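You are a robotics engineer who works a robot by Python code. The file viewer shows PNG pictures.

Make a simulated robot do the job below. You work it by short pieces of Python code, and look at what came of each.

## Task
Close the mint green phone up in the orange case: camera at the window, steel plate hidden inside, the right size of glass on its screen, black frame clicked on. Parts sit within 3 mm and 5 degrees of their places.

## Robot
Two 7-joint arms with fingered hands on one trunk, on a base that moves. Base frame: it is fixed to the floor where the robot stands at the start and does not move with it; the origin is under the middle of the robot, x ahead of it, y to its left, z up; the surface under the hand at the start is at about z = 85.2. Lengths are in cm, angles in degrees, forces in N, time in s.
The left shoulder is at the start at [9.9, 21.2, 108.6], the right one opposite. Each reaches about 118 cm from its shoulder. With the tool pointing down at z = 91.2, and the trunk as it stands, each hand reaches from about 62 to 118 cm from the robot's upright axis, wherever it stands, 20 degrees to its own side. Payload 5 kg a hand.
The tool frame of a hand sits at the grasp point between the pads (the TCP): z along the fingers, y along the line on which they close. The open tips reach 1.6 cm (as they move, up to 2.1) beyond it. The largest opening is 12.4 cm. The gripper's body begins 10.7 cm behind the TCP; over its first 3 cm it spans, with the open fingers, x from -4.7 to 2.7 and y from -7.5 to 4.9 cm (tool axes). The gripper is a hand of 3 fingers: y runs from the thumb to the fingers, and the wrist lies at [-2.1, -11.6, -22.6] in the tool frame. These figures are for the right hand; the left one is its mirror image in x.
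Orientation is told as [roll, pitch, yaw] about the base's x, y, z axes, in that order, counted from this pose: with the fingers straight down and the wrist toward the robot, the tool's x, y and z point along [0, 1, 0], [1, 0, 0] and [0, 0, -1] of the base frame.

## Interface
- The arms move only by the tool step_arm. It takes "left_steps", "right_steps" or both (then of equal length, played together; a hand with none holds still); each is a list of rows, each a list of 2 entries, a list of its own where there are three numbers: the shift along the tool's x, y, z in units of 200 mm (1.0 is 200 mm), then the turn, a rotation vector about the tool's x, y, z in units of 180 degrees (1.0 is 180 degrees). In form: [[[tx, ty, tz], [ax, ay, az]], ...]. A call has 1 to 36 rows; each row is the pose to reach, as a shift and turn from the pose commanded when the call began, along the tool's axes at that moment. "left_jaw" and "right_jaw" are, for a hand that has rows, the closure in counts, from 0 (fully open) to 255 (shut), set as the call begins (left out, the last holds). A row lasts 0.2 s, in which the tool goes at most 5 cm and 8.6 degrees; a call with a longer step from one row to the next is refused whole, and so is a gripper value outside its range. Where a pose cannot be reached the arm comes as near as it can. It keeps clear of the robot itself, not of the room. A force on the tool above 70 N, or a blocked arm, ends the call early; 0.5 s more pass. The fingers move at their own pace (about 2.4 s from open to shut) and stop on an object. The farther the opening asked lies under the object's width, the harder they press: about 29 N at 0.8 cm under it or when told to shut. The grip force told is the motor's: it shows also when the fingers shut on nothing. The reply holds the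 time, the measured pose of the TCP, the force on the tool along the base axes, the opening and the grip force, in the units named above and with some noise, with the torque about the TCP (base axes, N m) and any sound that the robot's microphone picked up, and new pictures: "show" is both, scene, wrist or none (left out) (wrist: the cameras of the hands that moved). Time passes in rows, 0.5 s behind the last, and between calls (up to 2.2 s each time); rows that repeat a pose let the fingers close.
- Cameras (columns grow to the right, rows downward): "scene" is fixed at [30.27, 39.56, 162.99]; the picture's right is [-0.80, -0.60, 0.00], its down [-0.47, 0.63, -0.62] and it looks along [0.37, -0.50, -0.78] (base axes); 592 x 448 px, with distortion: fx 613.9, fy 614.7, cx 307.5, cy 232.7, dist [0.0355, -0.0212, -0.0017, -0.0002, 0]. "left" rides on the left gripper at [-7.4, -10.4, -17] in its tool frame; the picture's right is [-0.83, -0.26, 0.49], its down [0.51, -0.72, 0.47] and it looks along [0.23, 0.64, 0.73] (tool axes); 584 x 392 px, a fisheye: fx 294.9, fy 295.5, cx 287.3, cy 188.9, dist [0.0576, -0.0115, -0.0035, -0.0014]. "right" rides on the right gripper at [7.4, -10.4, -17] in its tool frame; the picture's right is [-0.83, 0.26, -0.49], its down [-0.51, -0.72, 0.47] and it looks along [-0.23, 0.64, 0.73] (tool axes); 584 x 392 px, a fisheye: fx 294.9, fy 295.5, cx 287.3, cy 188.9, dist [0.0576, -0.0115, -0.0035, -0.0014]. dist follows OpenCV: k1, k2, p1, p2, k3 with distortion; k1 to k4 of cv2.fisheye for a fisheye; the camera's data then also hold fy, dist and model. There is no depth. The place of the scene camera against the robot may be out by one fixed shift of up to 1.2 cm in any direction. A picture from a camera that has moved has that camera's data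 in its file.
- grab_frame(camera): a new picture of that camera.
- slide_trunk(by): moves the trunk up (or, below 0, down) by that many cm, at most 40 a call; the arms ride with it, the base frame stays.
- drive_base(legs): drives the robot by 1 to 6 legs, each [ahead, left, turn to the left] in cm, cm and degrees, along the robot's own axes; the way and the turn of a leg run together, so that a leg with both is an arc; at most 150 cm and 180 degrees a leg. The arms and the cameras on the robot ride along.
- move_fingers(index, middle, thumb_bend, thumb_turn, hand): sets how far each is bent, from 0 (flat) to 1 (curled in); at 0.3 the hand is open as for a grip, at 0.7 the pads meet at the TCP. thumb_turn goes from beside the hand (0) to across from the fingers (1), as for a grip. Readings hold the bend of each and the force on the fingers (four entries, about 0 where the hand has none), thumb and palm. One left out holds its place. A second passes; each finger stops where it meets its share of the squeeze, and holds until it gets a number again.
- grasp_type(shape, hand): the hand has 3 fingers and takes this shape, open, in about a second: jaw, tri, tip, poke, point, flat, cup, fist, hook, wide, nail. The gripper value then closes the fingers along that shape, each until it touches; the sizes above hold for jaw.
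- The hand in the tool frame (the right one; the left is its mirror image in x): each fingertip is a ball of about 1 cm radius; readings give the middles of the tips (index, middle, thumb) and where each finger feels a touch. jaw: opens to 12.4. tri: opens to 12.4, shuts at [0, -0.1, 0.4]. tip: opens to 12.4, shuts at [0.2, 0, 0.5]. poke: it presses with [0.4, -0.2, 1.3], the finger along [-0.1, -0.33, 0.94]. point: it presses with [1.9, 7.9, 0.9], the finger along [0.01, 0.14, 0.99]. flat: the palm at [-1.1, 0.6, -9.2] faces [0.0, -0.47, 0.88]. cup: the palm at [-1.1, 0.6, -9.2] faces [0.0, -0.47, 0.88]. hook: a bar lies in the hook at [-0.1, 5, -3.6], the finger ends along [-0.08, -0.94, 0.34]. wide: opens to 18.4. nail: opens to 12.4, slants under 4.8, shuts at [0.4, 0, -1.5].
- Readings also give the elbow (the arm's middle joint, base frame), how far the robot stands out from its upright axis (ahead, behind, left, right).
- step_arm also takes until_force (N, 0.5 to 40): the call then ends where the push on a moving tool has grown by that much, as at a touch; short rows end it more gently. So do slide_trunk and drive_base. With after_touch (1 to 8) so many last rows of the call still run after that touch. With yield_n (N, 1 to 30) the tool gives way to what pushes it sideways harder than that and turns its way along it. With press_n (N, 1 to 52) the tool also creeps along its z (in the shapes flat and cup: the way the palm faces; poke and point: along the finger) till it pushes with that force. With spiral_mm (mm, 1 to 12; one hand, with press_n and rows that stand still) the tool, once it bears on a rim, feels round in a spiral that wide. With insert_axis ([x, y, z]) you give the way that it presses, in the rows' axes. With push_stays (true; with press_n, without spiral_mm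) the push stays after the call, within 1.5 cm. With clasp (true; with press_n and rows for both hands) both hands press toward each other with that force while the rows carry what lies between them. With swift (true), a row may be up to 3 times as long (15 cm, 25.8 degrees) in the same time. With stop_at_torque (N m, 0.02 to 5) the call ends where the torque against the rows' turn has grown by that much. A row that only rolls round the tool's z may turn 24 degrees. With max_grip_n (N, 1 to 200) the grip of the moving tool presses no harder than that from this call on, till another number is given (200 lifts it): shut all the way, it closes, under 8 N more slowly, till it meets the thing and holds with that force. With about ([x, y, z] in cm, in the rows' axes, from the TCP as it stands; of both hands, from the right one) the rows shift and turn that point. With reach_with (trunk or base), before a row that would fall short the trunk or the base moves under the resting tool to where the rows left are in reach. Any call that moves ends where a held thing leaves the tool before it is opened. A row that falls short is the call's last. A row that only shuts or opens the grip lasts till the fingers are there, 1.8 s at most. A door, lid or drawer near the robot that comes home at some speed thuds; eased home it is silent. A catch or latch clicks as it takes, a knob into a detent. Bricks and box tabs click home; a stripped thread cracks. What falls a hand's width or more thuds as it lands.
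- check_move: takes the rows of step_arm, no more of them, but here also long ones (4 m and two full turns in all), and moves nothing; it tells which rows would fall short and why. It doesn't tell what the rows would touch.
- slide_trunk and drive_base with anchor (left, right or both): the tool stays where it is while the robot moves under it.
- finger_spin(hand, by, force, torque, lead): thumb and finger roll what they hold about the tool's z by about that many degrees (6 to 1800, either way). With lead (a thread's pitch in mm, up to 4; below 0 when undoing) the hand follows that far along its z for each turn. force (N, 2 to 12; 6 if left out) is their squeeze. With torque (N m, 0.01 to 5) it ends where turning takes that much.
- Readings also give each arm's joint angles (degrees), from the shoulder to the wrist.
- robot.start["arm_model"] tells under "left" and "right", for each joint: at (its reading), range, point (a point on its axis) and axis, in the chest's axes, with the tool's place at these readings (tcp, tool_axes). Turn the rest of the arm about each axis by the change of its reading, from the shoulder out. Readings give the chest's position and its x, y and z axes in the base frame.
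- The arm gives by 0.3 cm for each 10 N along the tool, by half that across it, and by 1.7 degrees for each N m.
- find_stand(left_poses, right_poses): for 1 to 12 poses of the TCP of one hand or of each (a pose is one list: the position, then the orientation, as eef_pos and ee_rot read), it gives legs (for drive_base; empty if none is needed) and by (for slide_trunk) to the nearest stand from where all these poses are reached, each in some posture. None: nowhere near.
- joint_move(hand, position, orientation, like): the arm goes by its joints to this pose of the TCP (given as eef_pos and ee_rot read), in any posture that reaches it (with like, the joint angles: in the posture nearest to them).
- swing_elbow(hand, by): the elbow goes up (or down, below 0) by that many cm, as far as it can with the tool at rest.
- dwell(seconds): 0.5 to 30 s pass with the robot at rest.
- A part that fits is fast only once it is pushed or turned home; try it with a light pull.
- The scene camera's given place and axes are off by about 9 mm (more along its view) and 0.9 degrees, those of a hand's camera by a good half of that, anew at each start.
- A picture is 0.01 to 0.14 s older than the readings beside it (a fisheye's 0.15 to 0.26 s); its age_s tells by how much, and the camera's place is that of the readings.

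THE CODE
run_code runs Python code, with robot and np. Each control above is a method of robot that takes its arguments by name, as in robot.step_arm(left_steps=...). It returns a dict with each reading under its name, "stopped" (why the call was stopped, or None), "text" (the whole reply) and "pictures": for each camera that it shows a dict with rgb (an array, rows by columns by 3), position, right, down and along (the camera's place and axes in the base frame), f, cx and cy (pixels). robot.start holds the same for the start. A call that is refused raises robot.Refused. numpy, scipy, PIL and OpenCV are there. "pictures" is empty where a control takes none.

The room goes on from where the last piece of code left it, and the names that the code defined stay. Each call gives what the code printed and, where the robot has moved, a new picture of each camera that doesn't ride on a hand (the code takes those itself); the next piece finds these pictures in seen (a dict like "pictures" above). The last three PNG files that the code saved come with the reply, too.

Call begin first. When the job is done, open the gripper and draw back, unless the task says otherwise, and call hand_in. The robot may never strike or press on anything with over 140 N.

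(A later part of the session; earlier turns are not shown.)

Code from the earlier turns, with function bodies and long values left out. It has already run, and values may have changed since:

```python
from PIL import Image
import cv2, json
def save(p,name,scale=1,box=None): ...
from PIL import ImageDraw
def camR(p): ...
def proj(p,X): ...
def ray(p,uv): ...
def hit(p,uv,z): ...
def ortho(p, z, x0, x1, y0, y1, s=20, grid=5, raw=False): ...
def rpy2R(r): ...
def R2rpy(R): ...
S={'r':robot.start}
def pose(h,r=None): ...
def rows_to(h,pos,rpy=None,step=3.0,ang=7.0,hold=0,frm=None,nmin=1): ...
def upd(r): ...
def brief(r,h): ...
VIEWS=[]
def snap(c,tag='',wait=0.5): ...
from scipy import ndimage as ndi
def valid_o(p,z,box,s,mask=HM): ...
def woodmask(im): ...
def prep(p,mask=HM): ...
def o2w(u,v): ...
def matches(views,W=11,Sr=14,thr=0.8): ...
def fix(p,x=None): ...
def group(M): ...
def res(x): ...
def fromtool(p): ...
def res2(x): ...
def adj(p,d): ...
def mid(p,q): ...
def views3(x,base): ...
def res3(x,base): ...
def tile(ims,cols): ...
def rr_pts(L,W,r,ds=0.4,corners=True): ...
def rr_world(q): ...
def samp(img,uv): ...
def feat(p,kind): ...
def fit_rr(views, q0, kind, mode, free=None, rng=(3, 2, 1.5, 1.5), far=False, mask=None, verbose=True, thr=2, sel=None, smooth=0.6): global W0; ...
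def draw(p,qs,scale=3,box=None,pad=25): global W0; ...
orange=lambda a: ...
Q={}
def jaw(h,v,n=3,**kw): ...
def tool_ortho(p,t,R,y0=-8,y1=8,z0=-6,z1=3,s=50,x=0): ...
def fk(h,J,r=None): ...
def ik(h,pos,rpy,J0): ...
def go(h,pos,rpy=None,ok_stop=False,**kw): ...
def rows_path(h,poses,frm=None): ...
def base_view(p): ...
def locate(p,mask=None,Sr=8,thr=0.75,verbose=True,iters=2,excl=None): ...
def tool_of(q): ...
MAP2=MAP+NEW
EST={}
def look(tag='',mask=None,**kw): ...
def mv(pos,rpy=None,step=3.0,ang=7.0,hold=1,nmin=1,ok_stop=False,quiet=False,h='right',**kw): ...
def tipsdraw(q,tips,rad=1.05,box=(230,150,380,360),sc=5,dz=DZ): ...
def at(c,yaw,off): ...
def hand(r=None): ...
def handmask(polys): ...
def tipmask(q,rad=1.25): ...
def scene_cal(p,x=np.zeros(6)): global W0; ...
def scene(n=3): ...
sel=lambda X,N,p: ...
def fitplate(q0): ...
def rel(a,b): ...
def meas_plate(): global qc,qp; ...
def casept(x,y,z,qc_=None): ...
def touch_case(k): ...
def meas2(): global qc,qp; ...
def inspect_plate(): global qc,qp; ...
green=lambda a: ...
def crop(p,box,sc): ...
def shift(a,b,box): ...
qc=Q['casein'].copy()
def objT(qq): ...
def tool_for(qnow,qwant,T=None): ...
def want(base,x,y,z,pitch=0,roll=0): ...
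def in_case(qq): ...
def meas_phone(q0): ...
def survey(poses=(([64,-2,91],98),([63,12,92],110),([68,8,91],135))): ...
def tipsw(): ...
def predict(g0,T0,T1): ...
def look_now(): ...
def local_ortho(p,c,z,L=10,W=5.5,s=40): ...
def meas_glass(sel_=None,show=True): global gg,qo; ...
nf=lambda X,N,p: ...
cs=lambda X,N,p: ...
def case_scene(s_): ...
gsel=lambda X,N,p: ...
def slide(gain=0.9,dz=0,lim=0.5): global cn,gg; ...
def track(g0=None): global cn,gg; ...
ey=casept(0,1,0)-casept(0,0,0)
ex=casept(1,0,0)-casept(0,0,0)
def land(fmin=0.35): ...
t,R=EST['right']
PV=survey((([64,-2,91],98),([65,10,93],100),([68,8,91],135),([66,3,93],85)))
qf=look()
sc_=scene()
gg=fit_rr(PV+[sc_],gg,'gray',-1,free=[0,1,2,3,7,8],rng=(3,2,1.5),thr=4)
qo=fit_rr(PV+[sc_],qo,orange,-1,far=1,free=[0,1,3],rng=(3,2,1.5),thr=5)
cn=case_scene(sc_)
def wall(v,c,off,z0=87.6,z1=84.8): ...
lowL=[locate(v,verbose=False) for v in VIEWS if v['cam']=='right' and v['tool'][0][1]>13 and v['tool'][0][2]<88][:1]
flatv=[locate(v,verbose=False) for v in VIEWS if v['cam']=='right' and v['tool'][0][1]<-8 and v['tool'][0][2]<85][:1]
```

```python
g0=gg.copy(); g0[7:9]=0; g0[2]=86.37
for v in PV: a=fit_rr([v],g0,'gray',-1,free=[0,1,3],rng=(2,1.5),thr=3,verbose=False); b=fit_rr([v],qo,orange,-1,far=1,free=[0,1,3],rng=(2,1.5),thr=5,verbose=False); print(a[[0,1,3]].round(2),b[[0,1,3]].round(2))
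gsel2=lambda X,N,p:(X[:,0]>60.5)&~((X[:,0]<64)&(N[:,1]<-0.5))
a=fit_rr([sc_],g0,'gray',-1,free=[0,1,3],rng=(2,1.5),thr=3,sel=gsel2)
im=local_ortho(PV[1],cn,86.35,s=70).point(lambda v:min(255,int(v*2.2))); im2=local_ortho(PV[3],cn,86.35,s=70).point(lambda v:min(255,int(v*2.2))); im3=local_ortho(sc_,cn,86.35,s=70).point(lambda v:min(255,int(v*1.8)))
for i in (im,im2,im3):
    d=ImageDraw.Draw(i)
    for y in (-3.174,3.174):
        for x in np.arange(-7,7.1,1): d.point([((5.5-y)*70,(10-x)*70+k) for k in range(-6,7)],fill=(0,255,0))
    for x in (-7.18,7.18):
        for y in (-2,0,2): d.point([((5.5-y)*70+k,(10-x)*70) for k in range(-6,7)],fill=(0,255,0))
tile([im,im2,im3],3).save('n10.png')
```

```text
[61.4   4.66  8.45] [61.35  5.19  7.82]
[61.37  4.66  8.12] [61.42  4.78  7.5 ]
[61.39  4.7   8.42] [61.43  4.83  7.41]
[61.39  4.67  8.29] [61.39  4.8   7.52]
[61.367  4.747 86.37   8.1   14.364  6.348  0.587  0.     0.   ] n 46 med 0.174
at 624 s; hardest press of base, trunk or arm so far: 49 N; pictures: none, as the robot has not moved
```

View /workdir/runs/start0/n10.png

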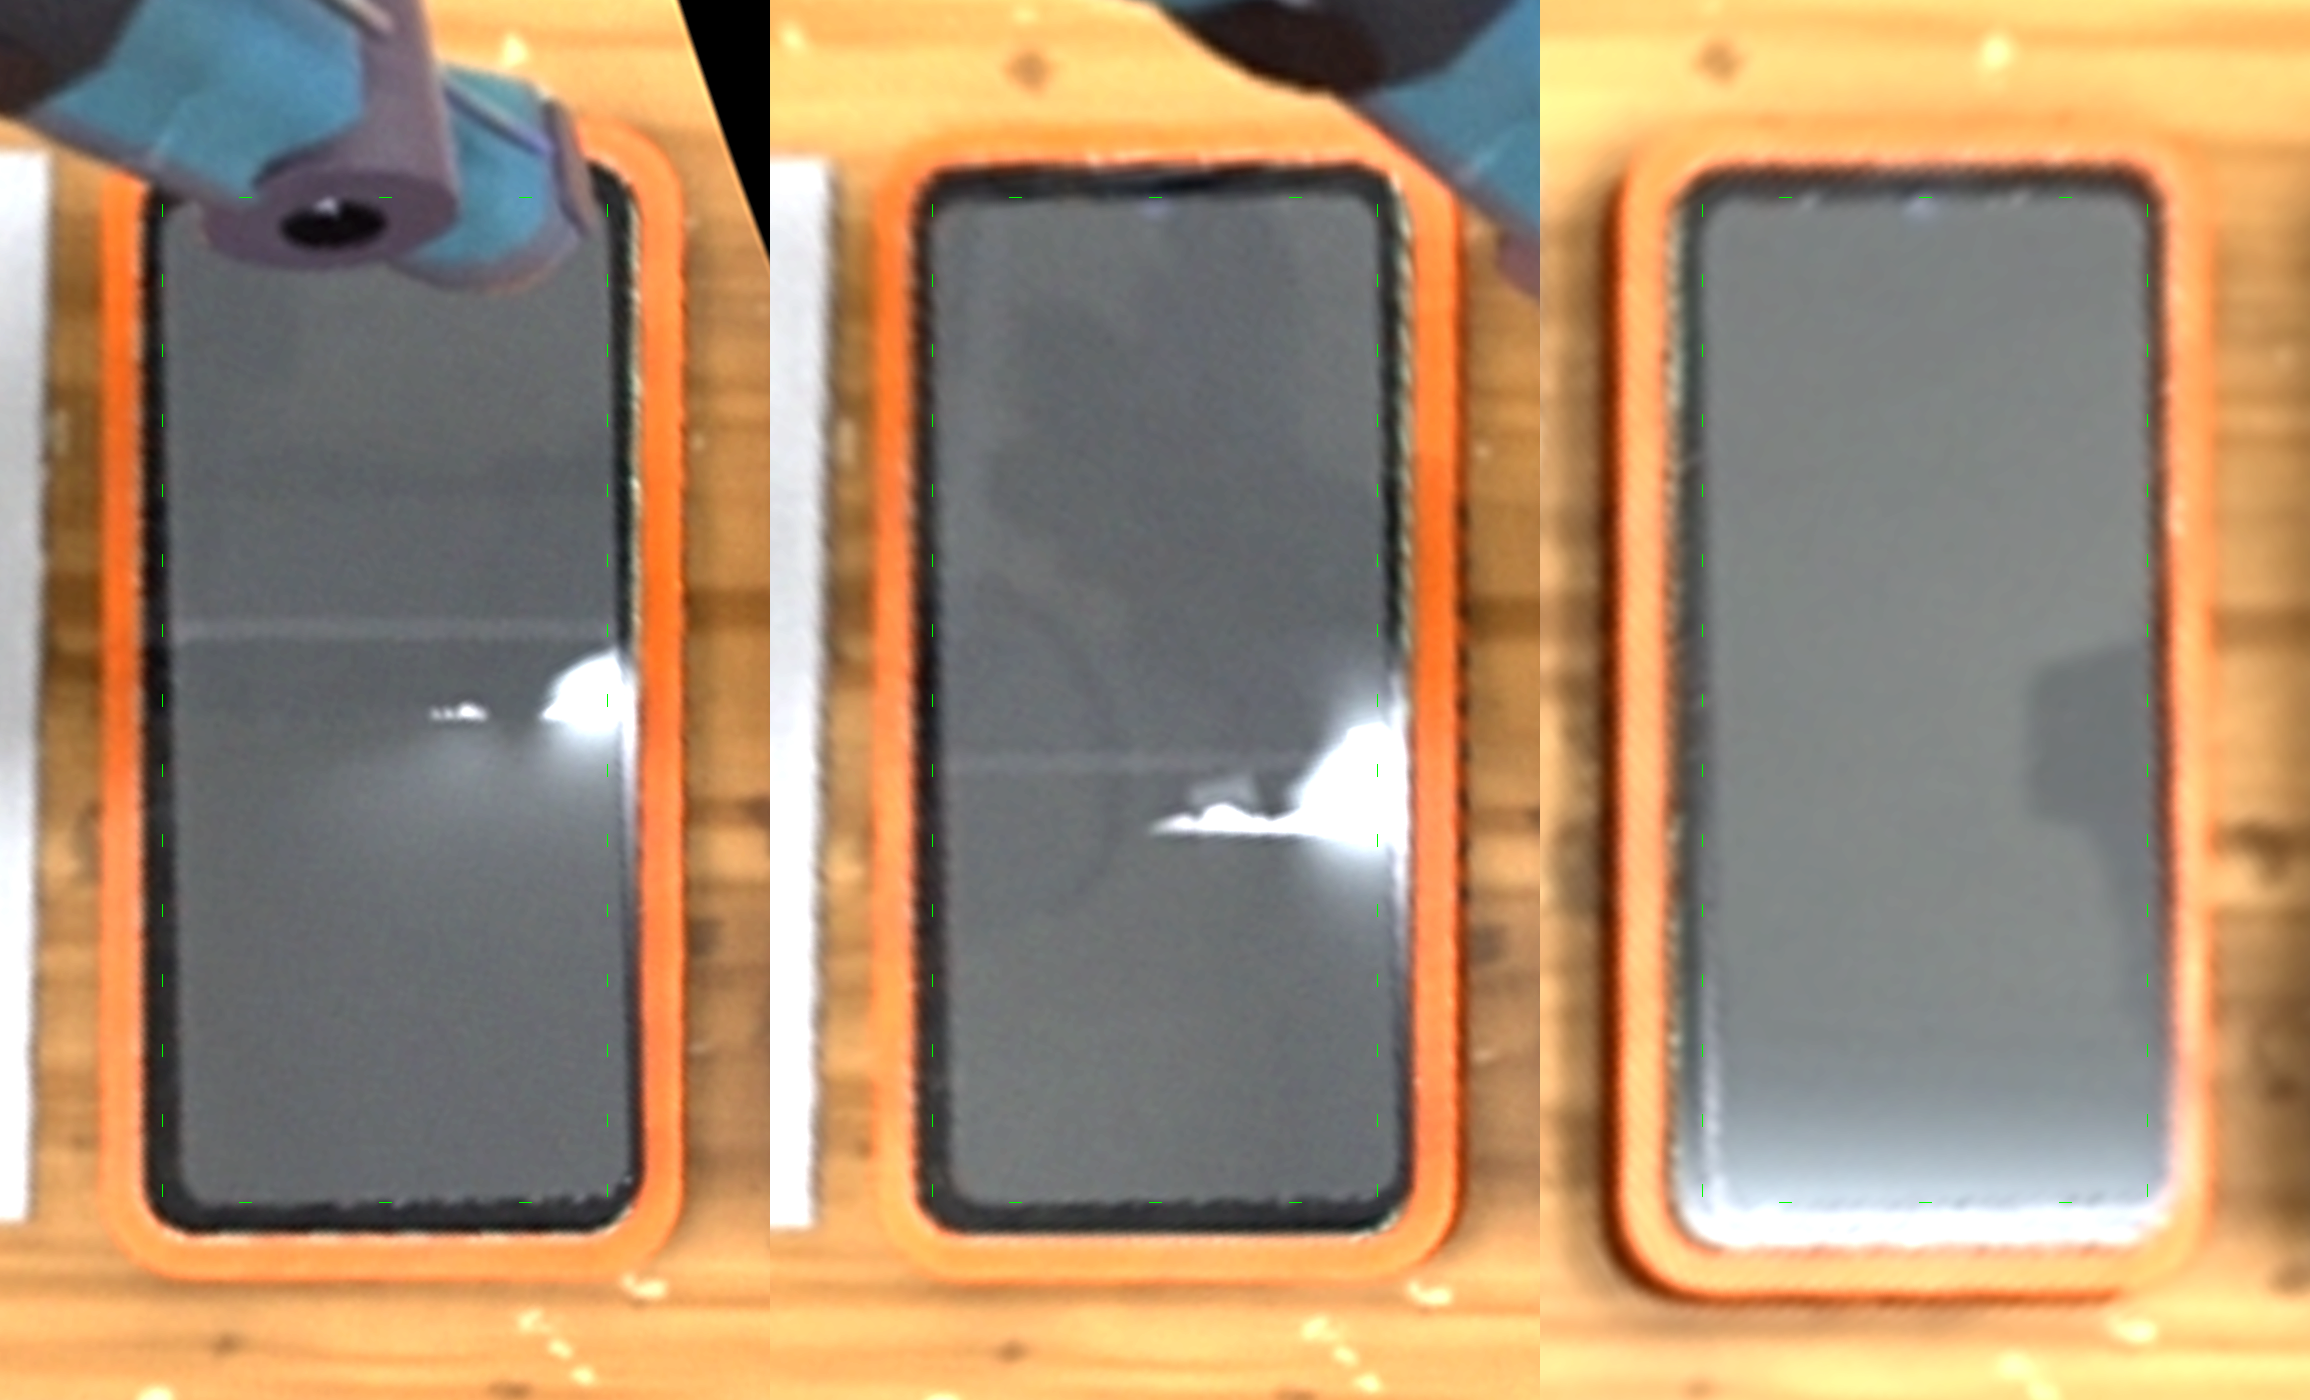

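```python
def prof(s_,c,x0,x1,y0,y1,z=86.37):
    ys=np.arange(y0,y1,0.01); xs=np.arange(x0,x1,0.1); XX,YY=np.meshgrid(xs,ys,indexing='ij'); a_=np.radians(c[3])
    X=np.stack([c[0]+np.cos(a_)*XX-np.sin(a_)*YY,c[1]+np.sin(a_)*XX+np.cos(a_)*YY,XX*0+z],-1)
    uv=proj(s_,X); v=ndi.map_coordinates(s_['rgb'].astype(float).mean(2),[uv[...,1],uv[...,0]],order=3)
    return ys,ndi.gaussian_filter1d(v.mean(0),3)
def ends(show=True):
    global cn
    s_=scene(); cn=case_scene(s_)
    ys,v=prof(s_,cn,-6.6,-4.8,2.7,3.5); near=ys[np.argmax(v)]-3.315
    ys,v=prof(s_,cn,3.5,6.3,2.7,3.45); far_=ys[np.argmin(np.gradient(v))]-3.174
    a=fit_rr([s_],g0,'gray',-1,free=[0,1,3],rng=(2,1.5),thr=3,sel=gsel2,verbose=False)
    print('F',S['r']['right_finger forces'][1],'near',round(near,2),'far',round(far_,2),'fit',rel(a,cn).round(2)); return near,far_,s_
qc[:2]=[61.39,4.80]; qc[3]=7.25
ends()
mv([60,-6,96],[0,0,98],quiet=True)
upd(robot.grasp_type(shape='flat',hand='right')); upd(robot.dwell(seconds=1.5)); mt_=np.array(S['r']['right_fingertips'][1]); hand(); q=look()
tp=at(casept(-4.5,-0.5,87.05),98,mt_)
mv(tp+[0,0,4],[0,0,98],quiet=True); mv(tp+[0,0,0.5],[0,0,98],step=0.8,quiet=True); q=look()
land(); land(); hand(); near,far_,sc_=ends()
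for k in range(5):
    if near>-0.05: break
    t,R=EST['right']; mv(t+min(0.12,0.02-near)*ey,None,nmin=1,hold=1,quiet=True); land(); near,far_,sc_=ends()
t,R=EST['right']; mv(t+[0,0,0.9],None,step=0.45,quiet=True); near,far_,sc_=ends()
local_ortho(sc_,cn,86.35,s=45).save('n11.png')
```

```text
F 0.0 near -0.27 far 0.03 fit [-0.01 -0.06  0.94]
   w 0.02 gf 0.1 ff [0.0, 0.1, 0.0, 0.0, 0.0, 0.0] tips [[1.57, 11.91, -3.01], [-1.51, 13.1, -2.47], [5.1, 6.86, -5.82]] touch None F [-0.24, -0.01, 0.0]
loc n 70 spread [11.3  5.8] d [-0.03 -0.02 -0.03 -0.    0.01  0.04] med 0.07
   true [60.02 -5.85 96.07] [ 0.07 -0.08 97.87]
loc n 61 spread [11.  13.8] d [-0.04  0.03 -0.   -0.01  0.05  0.01] med 0.06
   true [57.38 -9.65 85.09] [ 0.11 -0.06 97.86]
   w 0.02 gf 0.0 ff [0.0, 0.6, 0.0, 0.0, 0.0, 0.0] tips [[1.57, 11.91, -3.01], [-1.51, 13.1, -2.47], [5.37, 6.86, -5.87]] touch [None, [-1.5, 13.15, -1.41], None] F [1.0, 0.7, 0.8]
F 0.6 near -0.27 far 0.02 fit [-0.05 -0.08  1.18]
F 0.4 near -0.22 far 0.05 fit [-0.05 -0.04  0.9 ]
F 0.4 near -0.01 far 0.09 fit [-0.04  0.04  0.28]
F 0.0 near -0.06 far 0.07 fit [-0.06  0.02  0.15]
at 639 s; hardest press of base, trunk or arm so far: 49 N; pictures: scene, n11.png
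```

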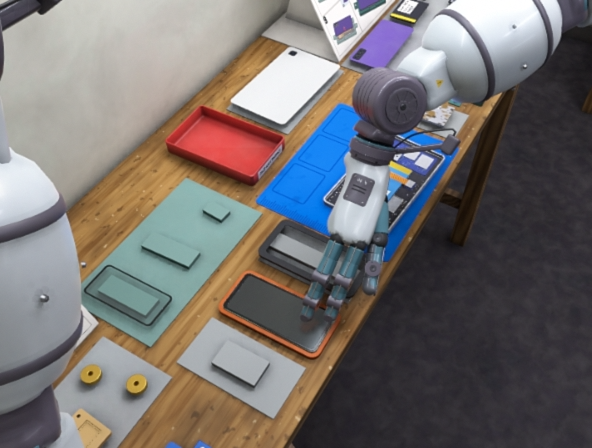

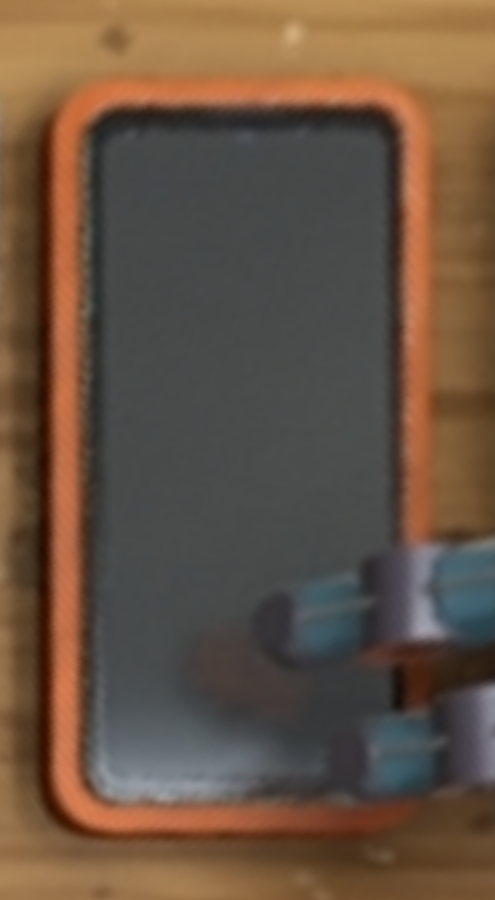

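```python
t,R=EST['right']; mv(t+[0,0,2],None,step=0.7,quiet=True); mv([63,-4,95],[0,0,98],quiet=True); look()
upd(robot.grasp_type(shape='jaw',hand='right')); jaw('right',0,4)
PV=survey((([65,10,93],100),([68,8,91],135),([66,3,93],85)))
g0[[0,1,3]]=[61.35,4.8,7.4]
gg=fit_rr(PV,g0,'gray',-1,free=[0,1,3],rng=(2,1.5),thr=3)
qo=fit_rr(PV,qo,orange,-1,far=1,free=[0,1,3],rng=(3,2,1.5),thr=5); print('glass in case',rel(gg,qo),rel(gg,cn),cn[:4])
tile([local_ortho(v,qo,86.35).point(lambda v:min(255,int(v*1.7))) for v in PV],3).save('n12.png')
jaw('right',64,5,max_grip_n=8); hand()
Rg=rpy2R([0,-0.5,95.97]); cf=np.array([62.66,-5.85,86.5]); tp=cf-Rg@np.array([-0.1,-0.03,0.45])
for t_ in S['r']['right_fingertips']: print((tp+Rg@np.array(t_)).round(2))
mv(tp+[0,0,5],R2rpy(Rg),quiet=True); q=look()
mv(tp+[0,0,1.6],R2rpy(Rg),step=0.9,quiet=True); q=look(); tipsw(); sc_=scene()
tile([crop(sc_,(225,190,385,330),4),crop(q,(130,130,400,392),3)],2).save('f1.png')
```

```text
loc n 99 spread [18.6  8.3] d [-0.02 -0.06 -0.03 -0.06 -0.   -0.03] med 0.08
   true [62.92 -3.85 95.1 ] [ 0.08 -0.07 97.9 ]
loc n 114 spread [18.   4.2] d [-0.02 -0.08 -0.05 -0.04 -0.05  0.03] med 0.06
   true [65.01  9.76 92.9 ] [ -0.38   0.15 100.04]
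loc n 16 spread [9.3 9.3] d [-0.1  -0.09 -0.   -0.03  0.04  0.05] med 0.07
   true [68.07  8.12 91.  ] [  0.05   0.08 135.22]
loc n 167 spread [18.  11.1] d [-0.   -0.05 -0.01  0.01  0.04  0.08] med 0.06
   true [65.87  3.08 93.05] [ 0.32 -0.15 84.84]
[61.303  4.775 86.37   7.604 14.364  6.348  0.587  0.     0.   ] n 263 med 0.193
[61.427  4.789 85.972  7.457 16.927  8.618  1.52   0.     0.   ] n 186 med 0.249
glass in case [-0.12401862  0.00218503  0.14625682] [-0.07209342 -0.01901816  0.35466486] [61.37251156  4.80316779 85.97213492  7.24907711]
   w 9.43 gf 0.1 ff [0.0, 0.0, 0.0, 0.0, 0.0, 0.0] tips [[0.78, 5.53, 0.49], [-1.45, 5.57, 0.49], [-0.06, -5.72, 0.32]] touch None F [-0.03, 0.17, 0.01]
[61.21 -0.41 86.51]
[63.42 -0.14 86.51]
[ 63.21 -11.51  86.58]
loc n 107 spread [16.5 11.4] d [ 0.01 -0.08 -0.06 -0.05 -0.04  0.  ] med 0.06
   true [62.57 -5.79 92.03] [-0.23 -0.39 95.89]
loc n 89 spread [7.  7.1] d [ 0.02  0.01 -0.06 -0.02  0.   -0.  ] med 0.07
   true [62.55 -5.87 88.41] [-0.28 -0.4  95.85]
   0 [61.21 -0.45 87.95] None
   1 [63.42 -0.18 87.96] None
   2 [ 63.19 -11.55  88.05] None
at 658 s; hardest press of base, trunk or arm so far: 49 N; pictures: scene, n12.png, f1.png
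```

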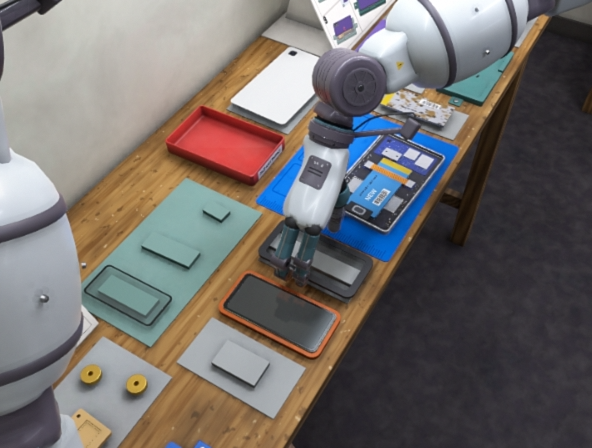

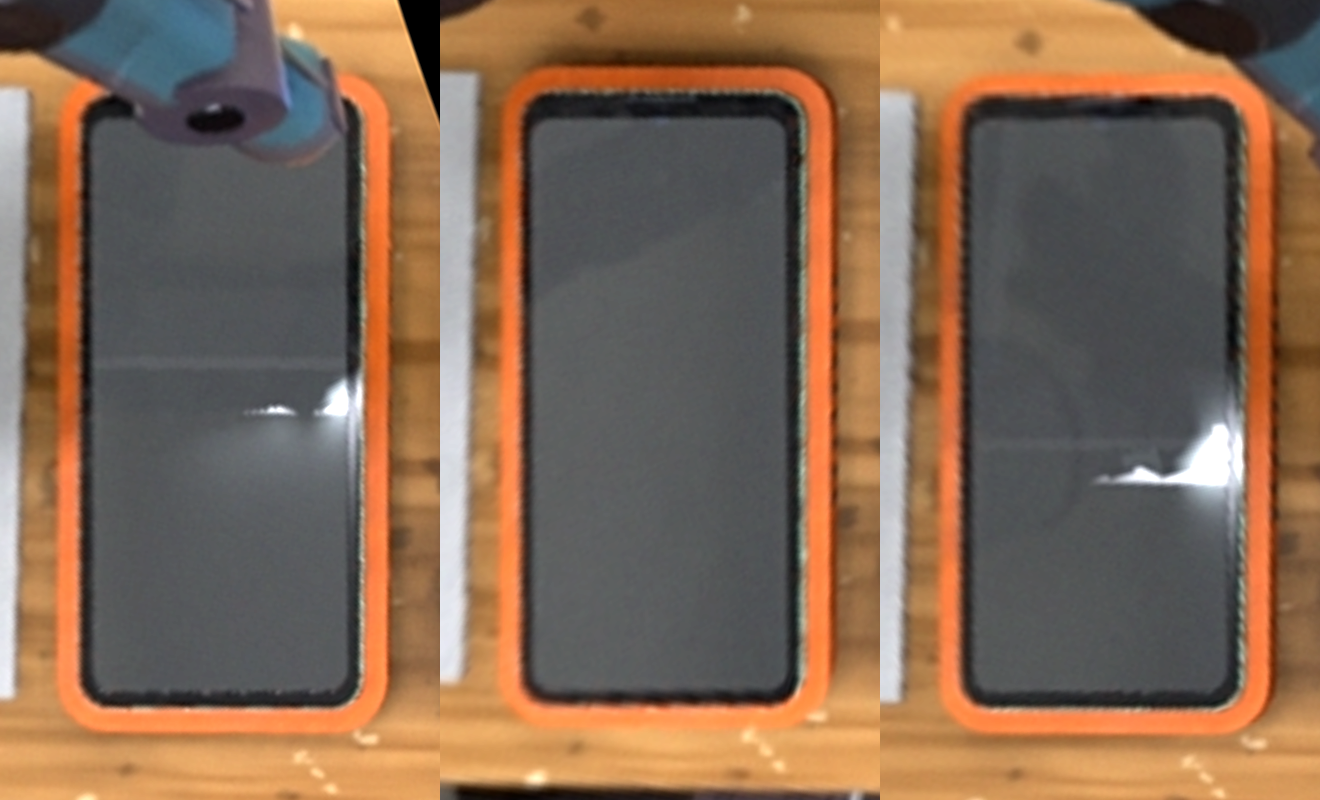

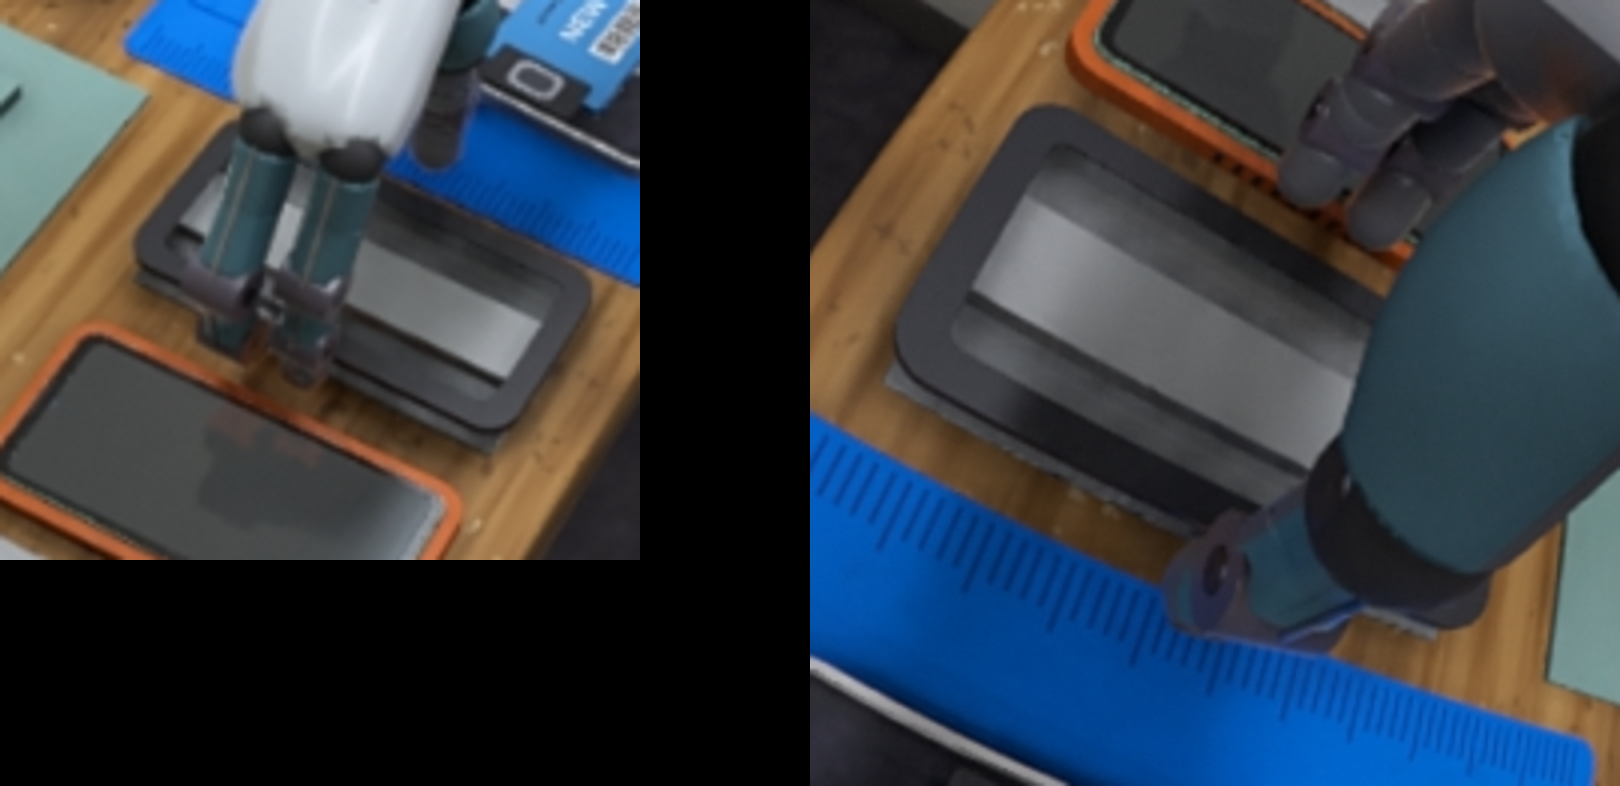

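```python
tp2=tp+[0,-0.08,0]
mv(tp2+[0,0,0.35],R2rpy(Rg),step=0.25,until_force=2.5); q=look()
r=mv(tp2-[0,0,0.05],R2rpy(Rg),step=0.08,until_force=2.5,ok_stop=True); q=look(); hand(); tipsw()
r=jaw('right',94,10,max_grip_n=8); hand(); q=look(); hand(); tipsw(); sc_=scene()
tile([crop(sc_,(225,190,385,330),4),crop(q,(130,130,400,392),3)],2).save('f2.png')
```

```text
right t 659.8 pos [62.75, -5.98, 87.42] rot [0.5, -0.6, 95.9] F [0.3, -0.7, 0.6] w 9.43 gf 0.0 J [143.0, 47.0, -112.6, 113.1, -55.1, 47.6, 133.6] stop None
loc n 85 spread [3.6 5.9] d [-0.07  0.01  0.03 -0.01  0.02 -0.05] med 0.06
   true [62.67 -5.98 87.39] [ 0.45 -0.59 95.84]
right t 662.1 pos [62.63, -5.85, 86.87] rot [-0.4, -0.4, 96.4] F [0.2, 0.9, 0.1] w 9.43 gf 0.1 J [142.8, 47.0, -112.9, 113.6, -56.2, 46.9, 133.5] stop None
loc n 85 spread [3.7 5.9] d [-0.05 -0.02 -0.02 -0.02  0.01 -0.02] med 0.05
   true [62.51 -5.91 86.87] [-0.31 -0.39 96.35]
   w 9.43 gf 0.1 ff [0.0, 0.0, 0.1, 0.0, 0.0, 0.0] tips [[0.78, 5.53, 0.49], [-1.45, 5.57, 0.49], [-0.06, -5.72, 0.32]] touch None F [0.12, -0.22, 0.19]
   0 [61.12 -0.49 86.42] None
   1 [63.34 -0.21 86.43] None
   2 [ 63.2  -11.58  86.52] None
   w 7.88 gf 2.3 ff [1.3, 1.4, 0.0, 0.0, 2.7, 0.0] tips [[0.81, 4.84, 0.49], [-1.63, 4.95, 0.47], [-0.02, -5.25, 0.32]] touch [[0.92, 4.11, 0.45], [-1.62, 4.1, 0.52], [-0.04, -4.25, 0.28]] F [-0.03, 0.13, 0.12]
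loc n 84 spread [3.7 6. ] d [-0.06 -0.02 -0.02 -0.02  0.02 -0.03] med 0.06
   true [62.5  -5.91 86.87] [-0.3  -0.38 96.34]
   w 7.88 gf 2.4 ff [1.3, 1.4, 0.1, 0.0, 2.7, 0.0] tips [[0.81, 4.84, 0.49], [-1.63, 4.95, 0.47], [-0.02, -5.25, 0.32]] touch [[0.9, 4.09, 0.51], [-1.58, 4.11, 0.49], [0.01, -4.27, 0.29]] F [-0.08, 0.21, -0.03]
   0 [61.17 -1.18 86.41] [61.16 -1.94 86.39]
   1 [63.58 -0.81 86.45] [63.62 -1.65 86.42]
   2 [ 63.11 -11.12  86.52] [ 62.97 -10.15  86.55]
at 666 s; hardest press of base, trunk or arm so far: 49 N; pictures: scene, f2.png
```

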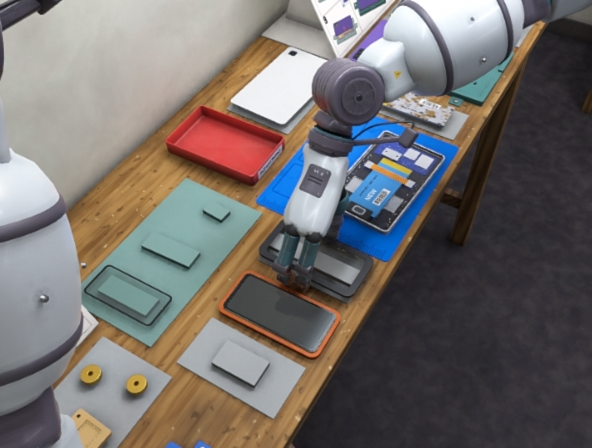

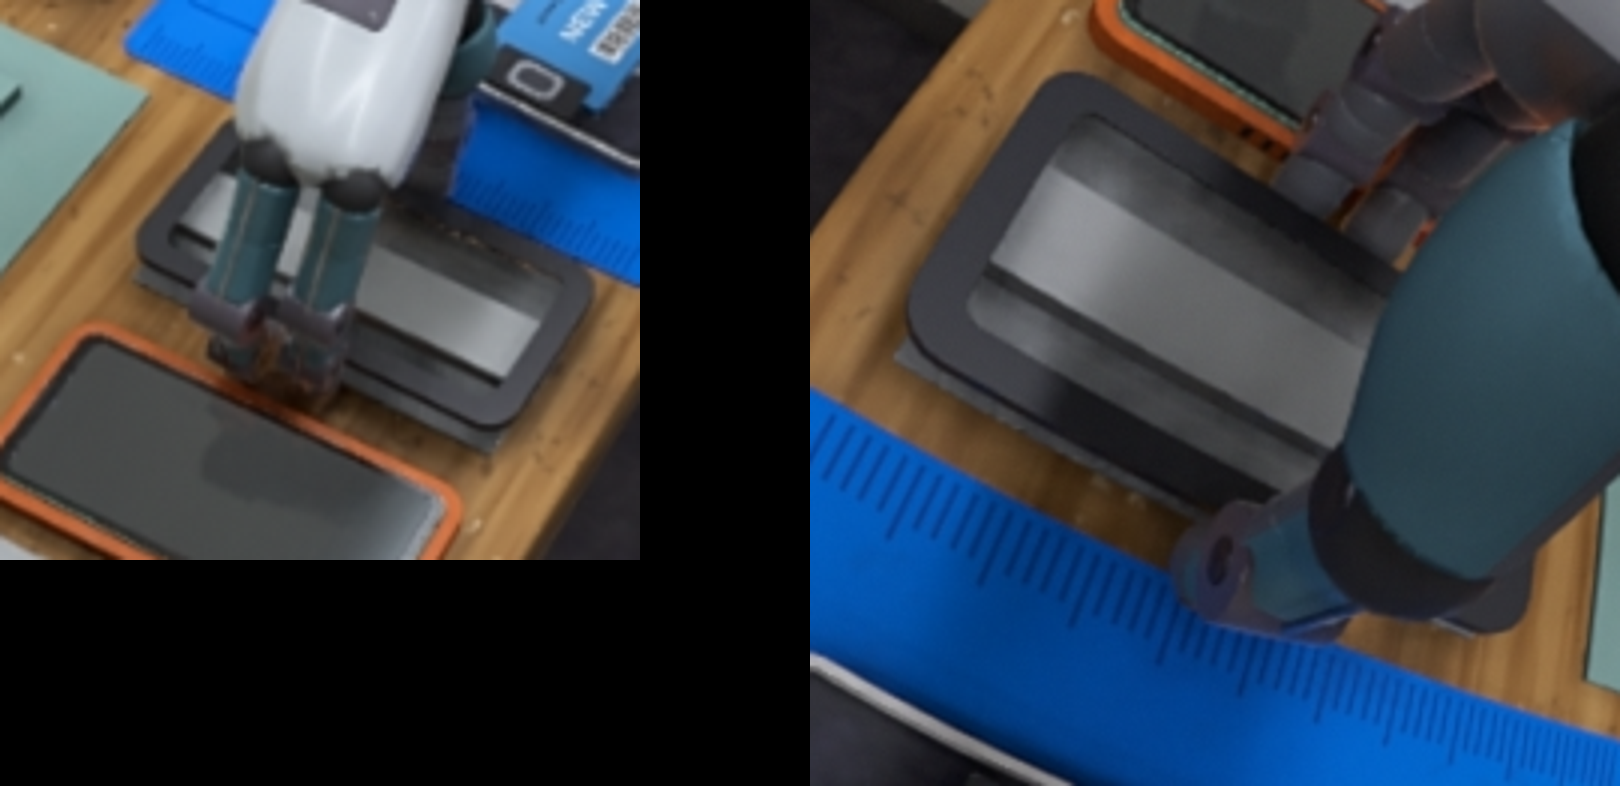

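```python
import inspect
print(EST)
hand()
print({k:np.round(v,2) for k,v in Q.items()})
print(np.round(qc,2), np.round(qo,2), np.round(gg,2))
```

```text
{'right': (array([62.50481848, -5.90924991, 86.87337972]), array([[-0.99386991, -0.110467  ,  0.0044316 ],
       [-0.11043335,  0.99385723,  0.00723053],
       [-0.00520311,  0.00669681, -0.99996404]]))}
   w 7.88 gf 2.4 ff [1.3, 1.4, 0.1, 0.0, 2.7, 0.0] tips [[0.81, 4.84, 0.49], [-1.63, 4.95, 0.47], [-0.02, -5.25, 0.32]] touch [[0.9, 4.09, 0.51], [-1.58, 4.11, 0.49], [0.01, -4.27, 0.29]] F [-0.08, 0.21, -0.03]
{'case': array([61.58,  4.27, 85.97,  8.14, 16.93,  8.62,  1.52,  0.  ,  0.  ]), 'casein': array([61.51,  4.73, 85.94,  7.11, 15.66,  7.3 ,  0.9 ,  0.  ,  0.  ]), 'recess': array([60.42,  4.1 , 85.42,  8.05,  6.19,  4.42,  0.48,  0.  ,  0.  ]), 'screen': array([60.54, 14.35, 87.21,  7.05, 15.3 ,  6.93,  0.74,  0.  ,  0.  ]), 'frame': array([62.69, -5.85, 86.83,  5.97, 16.71,  8.4 ,  1.37,  0.  ,  0.  ]), 'framein': array([62.66, -5.85, 86.75,  5.92, 14.44,  6.22,  0.55,  0.  ,  0.  ]), 'glass': array([81.96,  6.1 , 86.42,  9.09, 14.72,  6.63,  0.7 ,  0.  ,  0.  ]), 'glass2': array([80.92, 15.9 , 86.42,  7.14, 12.22,  5.52,  0.72,  0.  ,  0.  ]), 'plate': array([82.06, -3.9 , 86.41,  3.25,  6.27,  4.47,  0.59,  0.  ,  0.  ]), 'mat': array([81.94,  6.38, 85.38,  6.02, 16.03, 28.72,  0.05,  0.  ,  0.  ]), 'plate_now': array([60.4 ,  4.24, 85.43,  8.56,  6.2 ,  4.4 ,  0.5 ,  0.  ,  0.  ]), 'phone_in': array([61.41,  4.8 , 86.32,  7.23, 15.3 ,  6.93,  0.74,  0.08, -0.14]), 'glass_b': array([82.13,  5.07, 86.42, 11.12, 14.72,  6.63,  0.7 ,  0.05, -0.05]), 'case0': array([61.6 ,  4.26, 85.97,  8.  , 16.93,  8.62,  1.52,  0.  ,  0.  ])}
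[61.39  4.8  85.94  7.25 15.66  7.3   0.9   0.    0.  ] [61.43  4.79 85.97  7.46 16.93  8.62  1.52  0.    0.  ] [61.3   4.78 86.37  7.6  14.36  6.35  0.59  0.    0.  ]
at 666 s; hardest press of base, trunk or arm so far: 49 N; pictures: none, as the robot has not moved
```

```python
q0_=look(); q0_['mask']=tipmask(q0_)
s0_=scene(3)
save(q0_,'f_grip0.png',2); 
crop(s0_,(200,120,480,330),4).save('f_grip0_s.png')
jaw('right',100,4,max_grip_n=8); hand()
```

```text
loc n 87 spread [3.6 5.9] d [-0.06 -0.02 -0.01 -0.03  0.03 -0.03] med 0.06
   true [62.51 -5.91 86.88] [-0.29 -0.37 96.34]
   w 7.86 gf 7.8 ff [4.4, 3.0, 0.1, 0.1, 7.3, 0.0] tips [[0.81, 4.84, 0.49], [-1.63, 4.95, 0.47], [0.05, -5.13, 0.22]] touch [[0.87, 4.11, 0.46], [-1.5, 4.12, 0.42], [-0.01, -4.31, 0.4]] F [-0.01, 0.11, -0.09]
at 667 s; hardest press of base, trunk or arm so far: 49 N; pictures: scene, f_grip0.png, f_grip0_s.png
```

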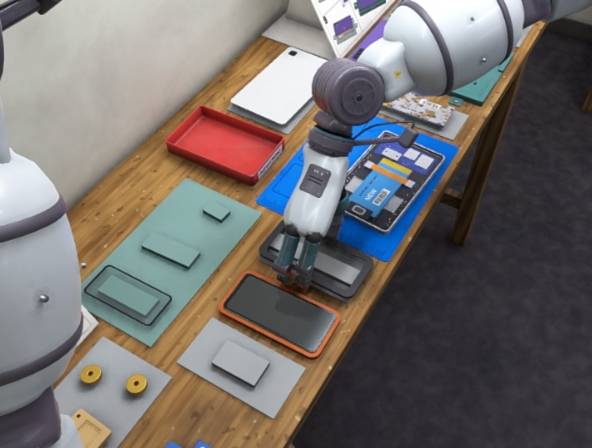

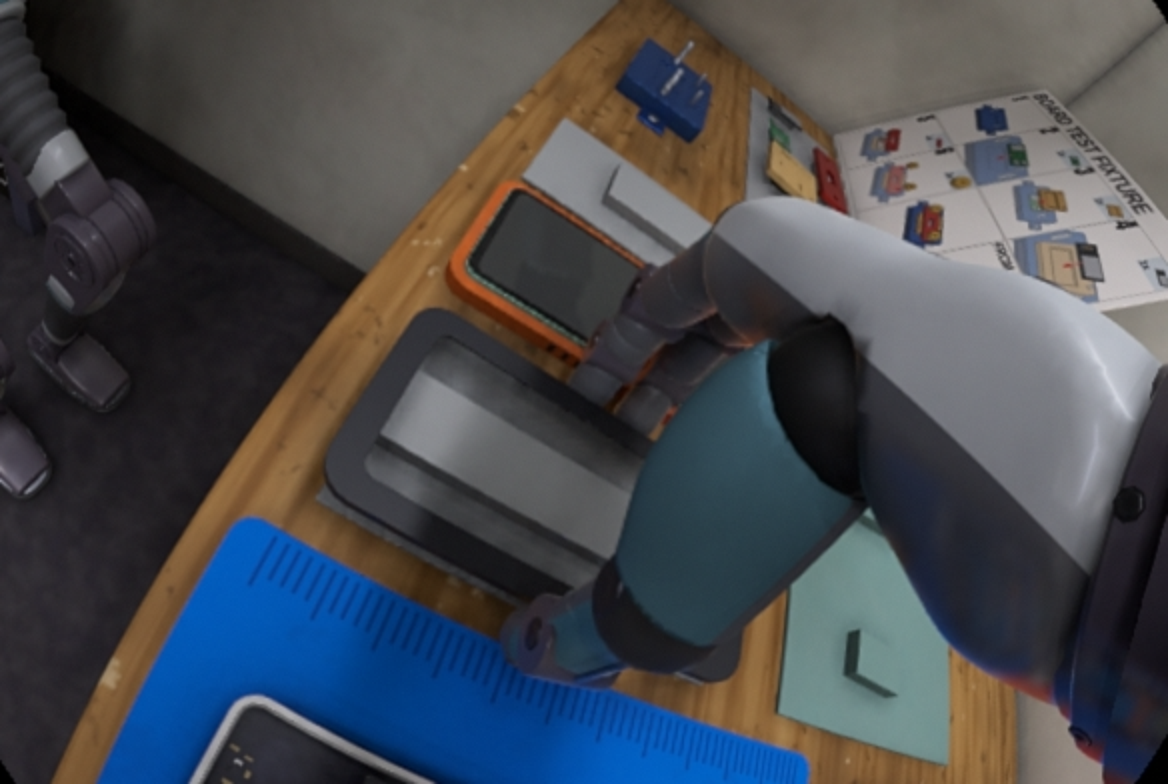

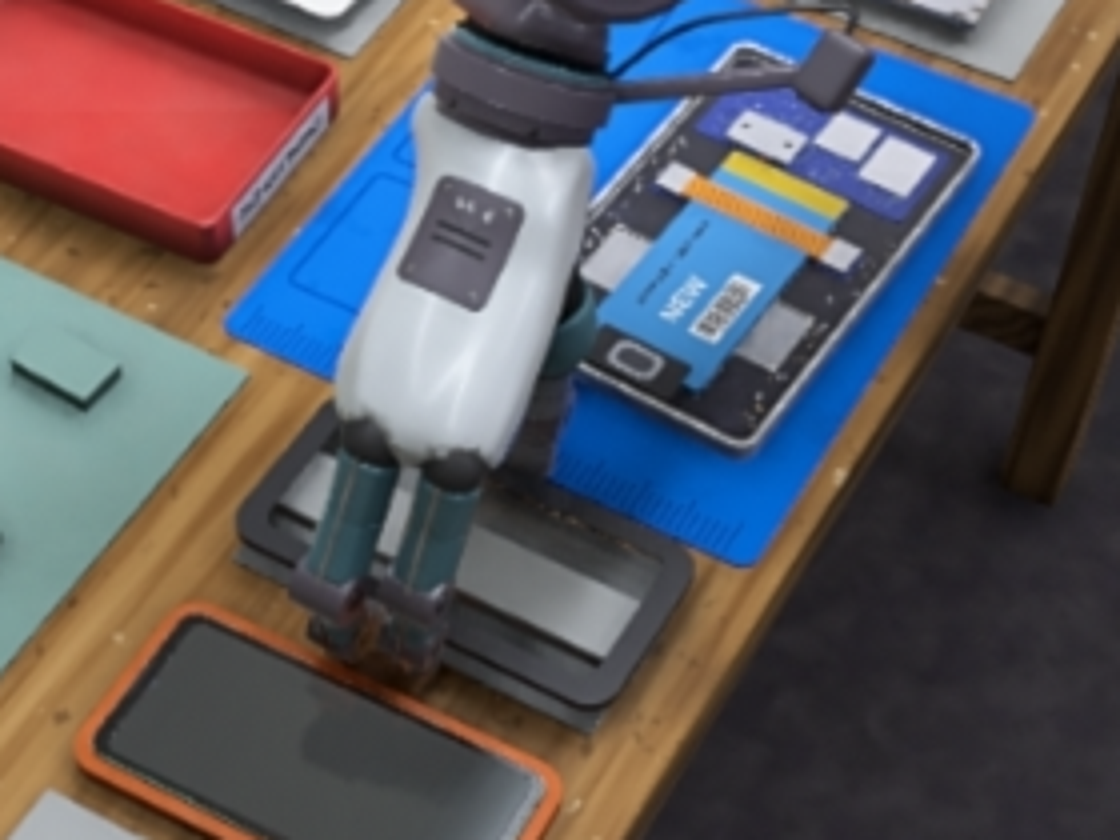

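```python
def fitframe(views,f0,free=(0,1,2,3,7,8),verbose=True,rng=(3,2,1.5)):
    return fit_rr(views,f0,lambda a:a[...,0]-a[...,2],1,free=list(free),rng=rng,far=1,verbose=verbose)
q1=look(); q1['mask']=tipmask(q1); hand()
f0=Q['frame'].copy(); f0[:2]=[62.6,-5.95]
f1=fitframe([q1],f0,free=(0,1,3))
fi0=Q['framein'].copy(); fi0[:2]=[62.6,-5.95]
fi1=fit_rr([q1],fi0,'gray',-1,free=[0,1,3],rng=(3,2,1.5),far=-1)
t,R=EST['right']
mv(t+[0,0,0.6],step=0.15,hold=2); hand()
q2=look(); q2['mask']=tipmask(q2)
tile([draw(q1,[f1,fi1],3,box=(140,130,420,360)),draw(q2,[predict(f1,q1['T'],q2['T']),predict(fi1,q1['T'],q2['T'])],3,box=(140,130,420,360))],2).save('f_lift1.png')
```

```text
loc n 86 spread [3.6 5.9] d [-0.06 -0.02 -0.01 -0.02  0.02 -0.04] med 0.07
   true [62.5  -5.91 86.88] [-0.3  -0.38 96.34]
   w 7.86 gf 8.3 ff [4.5, 3.1, 0.0, 0.0, 7.4, 0.0] tips [[0.81, 4.84, 0.49], [-1.63, 4.95, 0.47], [0.05, -5.13, 0.22]] touch [[0.87, 4.21, 0.42], [-1.54, 4.12, 0.53], [0.02, -4.32, 0.36]] F [0.09, 0.42, -0.09]
[62.642 -5.939 86.825  4.81  16.71   8.403  1.373  0.     0.   ] n 35 med 0.109
[62.644 -5.932 86.754  4.842 14.437  6.22   0.552  0.     0.   ] n 29 med 0.103
right t 669.2 pos [62.57, -6.06, 87.58] rot [-0.4, -0.4, 96.4] F [-0.1, -0.3, -1.0] w 7.86 gf 8.2 J [143.2, 47.2, -112.5, 113.5, -55.8, 47.5, 133.5] stop None
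   w 7.86 gf 8.2 ff [4.4, 3.0, 0.1, 0.0, 7.4, 0.1] tips [[0.81, 4.84, 0.49], [-1.63, 4.95, 0.47], [0.05, -5.13, 0.22]] touch [[0.88, 4.23, 0.46], [-1.6, 4.11, 0.5], [-0.06, -4.23, 0.46]] F [-0.07, 0.08, -0.42]
loc n 90 spread [7.  7.2] d [-0.04  0.05 -0.05 -0.01  0.08 -0.04] med 0.07
   true [62.57 -6.01 87.5 ] [-0.29 -0.4  96.36]
at 670 s; hardest press of base, trunk or arm so far: 49 N; pictures: scene, f_lift1.png
```

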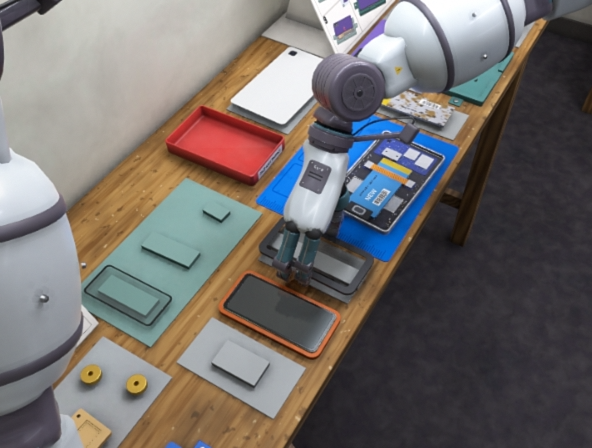

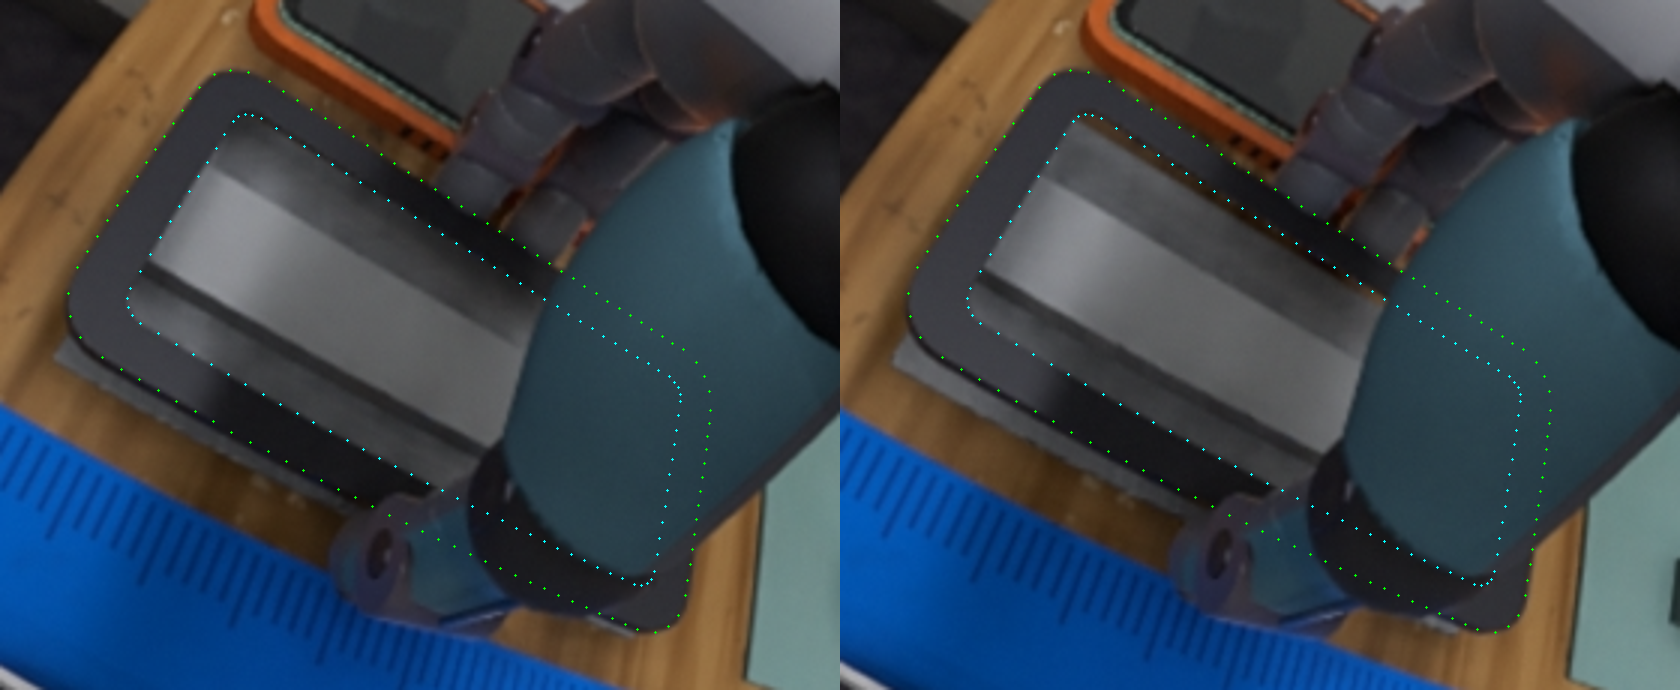

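```python
FG=(f1.copy(),fi1.copy(),q1['T'])
t,R=EST['right']
mv([62.5,-5.9,90.5],step=0.6,hold=2); hand()
q3=look(); q3['mask']=tipmask(q3); s3=scene(4)
fp=predict(FG[0],FG[2],q3['T']); fip=predict(FG[1],FG[2],q3['T'])
print('pred',fp.round(2))
fi3=fit_rr([q3],fip,'gray',-1,free=[0,1,3],rng=(3,2,1.5),far=-1)
f3=fitframe([q3],fp,free=(0,1,3))
tile([draw(q3,[fp,fip],3,box=(140,130,420,360)),draw(s3,[fp,fip],5,box=(230,190,398,328))],2).save('f_lift2.png')
```

```text
right t 671.4 pos [62.48, -5.6, 90.43] rot [-0.4, -0.4, 96.4] F [-0.1, 0.5, -0.4] w 7.83 gf 8.3 J [145.0, 47.4, -111.0, 113.6, -54.4, 49.6, 134.5] stop None
   w 7.83 gf 8.3 ff [4.4, 3.5, 0.0, 0.1, 7.8, 0.0] tips [[0.81, 4.84, 0.49], [-1.63, 4.95, 0.47], [0.06, -5.02, 0.28]] touch [[0.87, 4.29, 0.5], [-1.67, 4.03, 0.44], [-0.01, -4.27, 0.33]] F [-0.18, 0.19, 0.62]
loc n 101 spread [14.2 10.7] d [-0.05 -0.03 -0.05 -0.02  0.04 -0.02] med 0.06
   true [62.45 -5.79 90.41] [-0.28 -0.38 96.36]
pred [62.59 -5.82 90.36  4.83 16.71  8.4   1.37  0.    0.02]
[62.633 -5.811 90.288  5.21  14.437  6.22   0.552  0.001  0.018] n 30 med 0.098
[62.626 -5.796 90.359  5.367 16.71   8.403  1.373  0.001  0.018] n 17 med 0.069
at 672 s; hardest press of base, trunk or arm so far: 49 N; pictures: scene, f_lift2.png
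```

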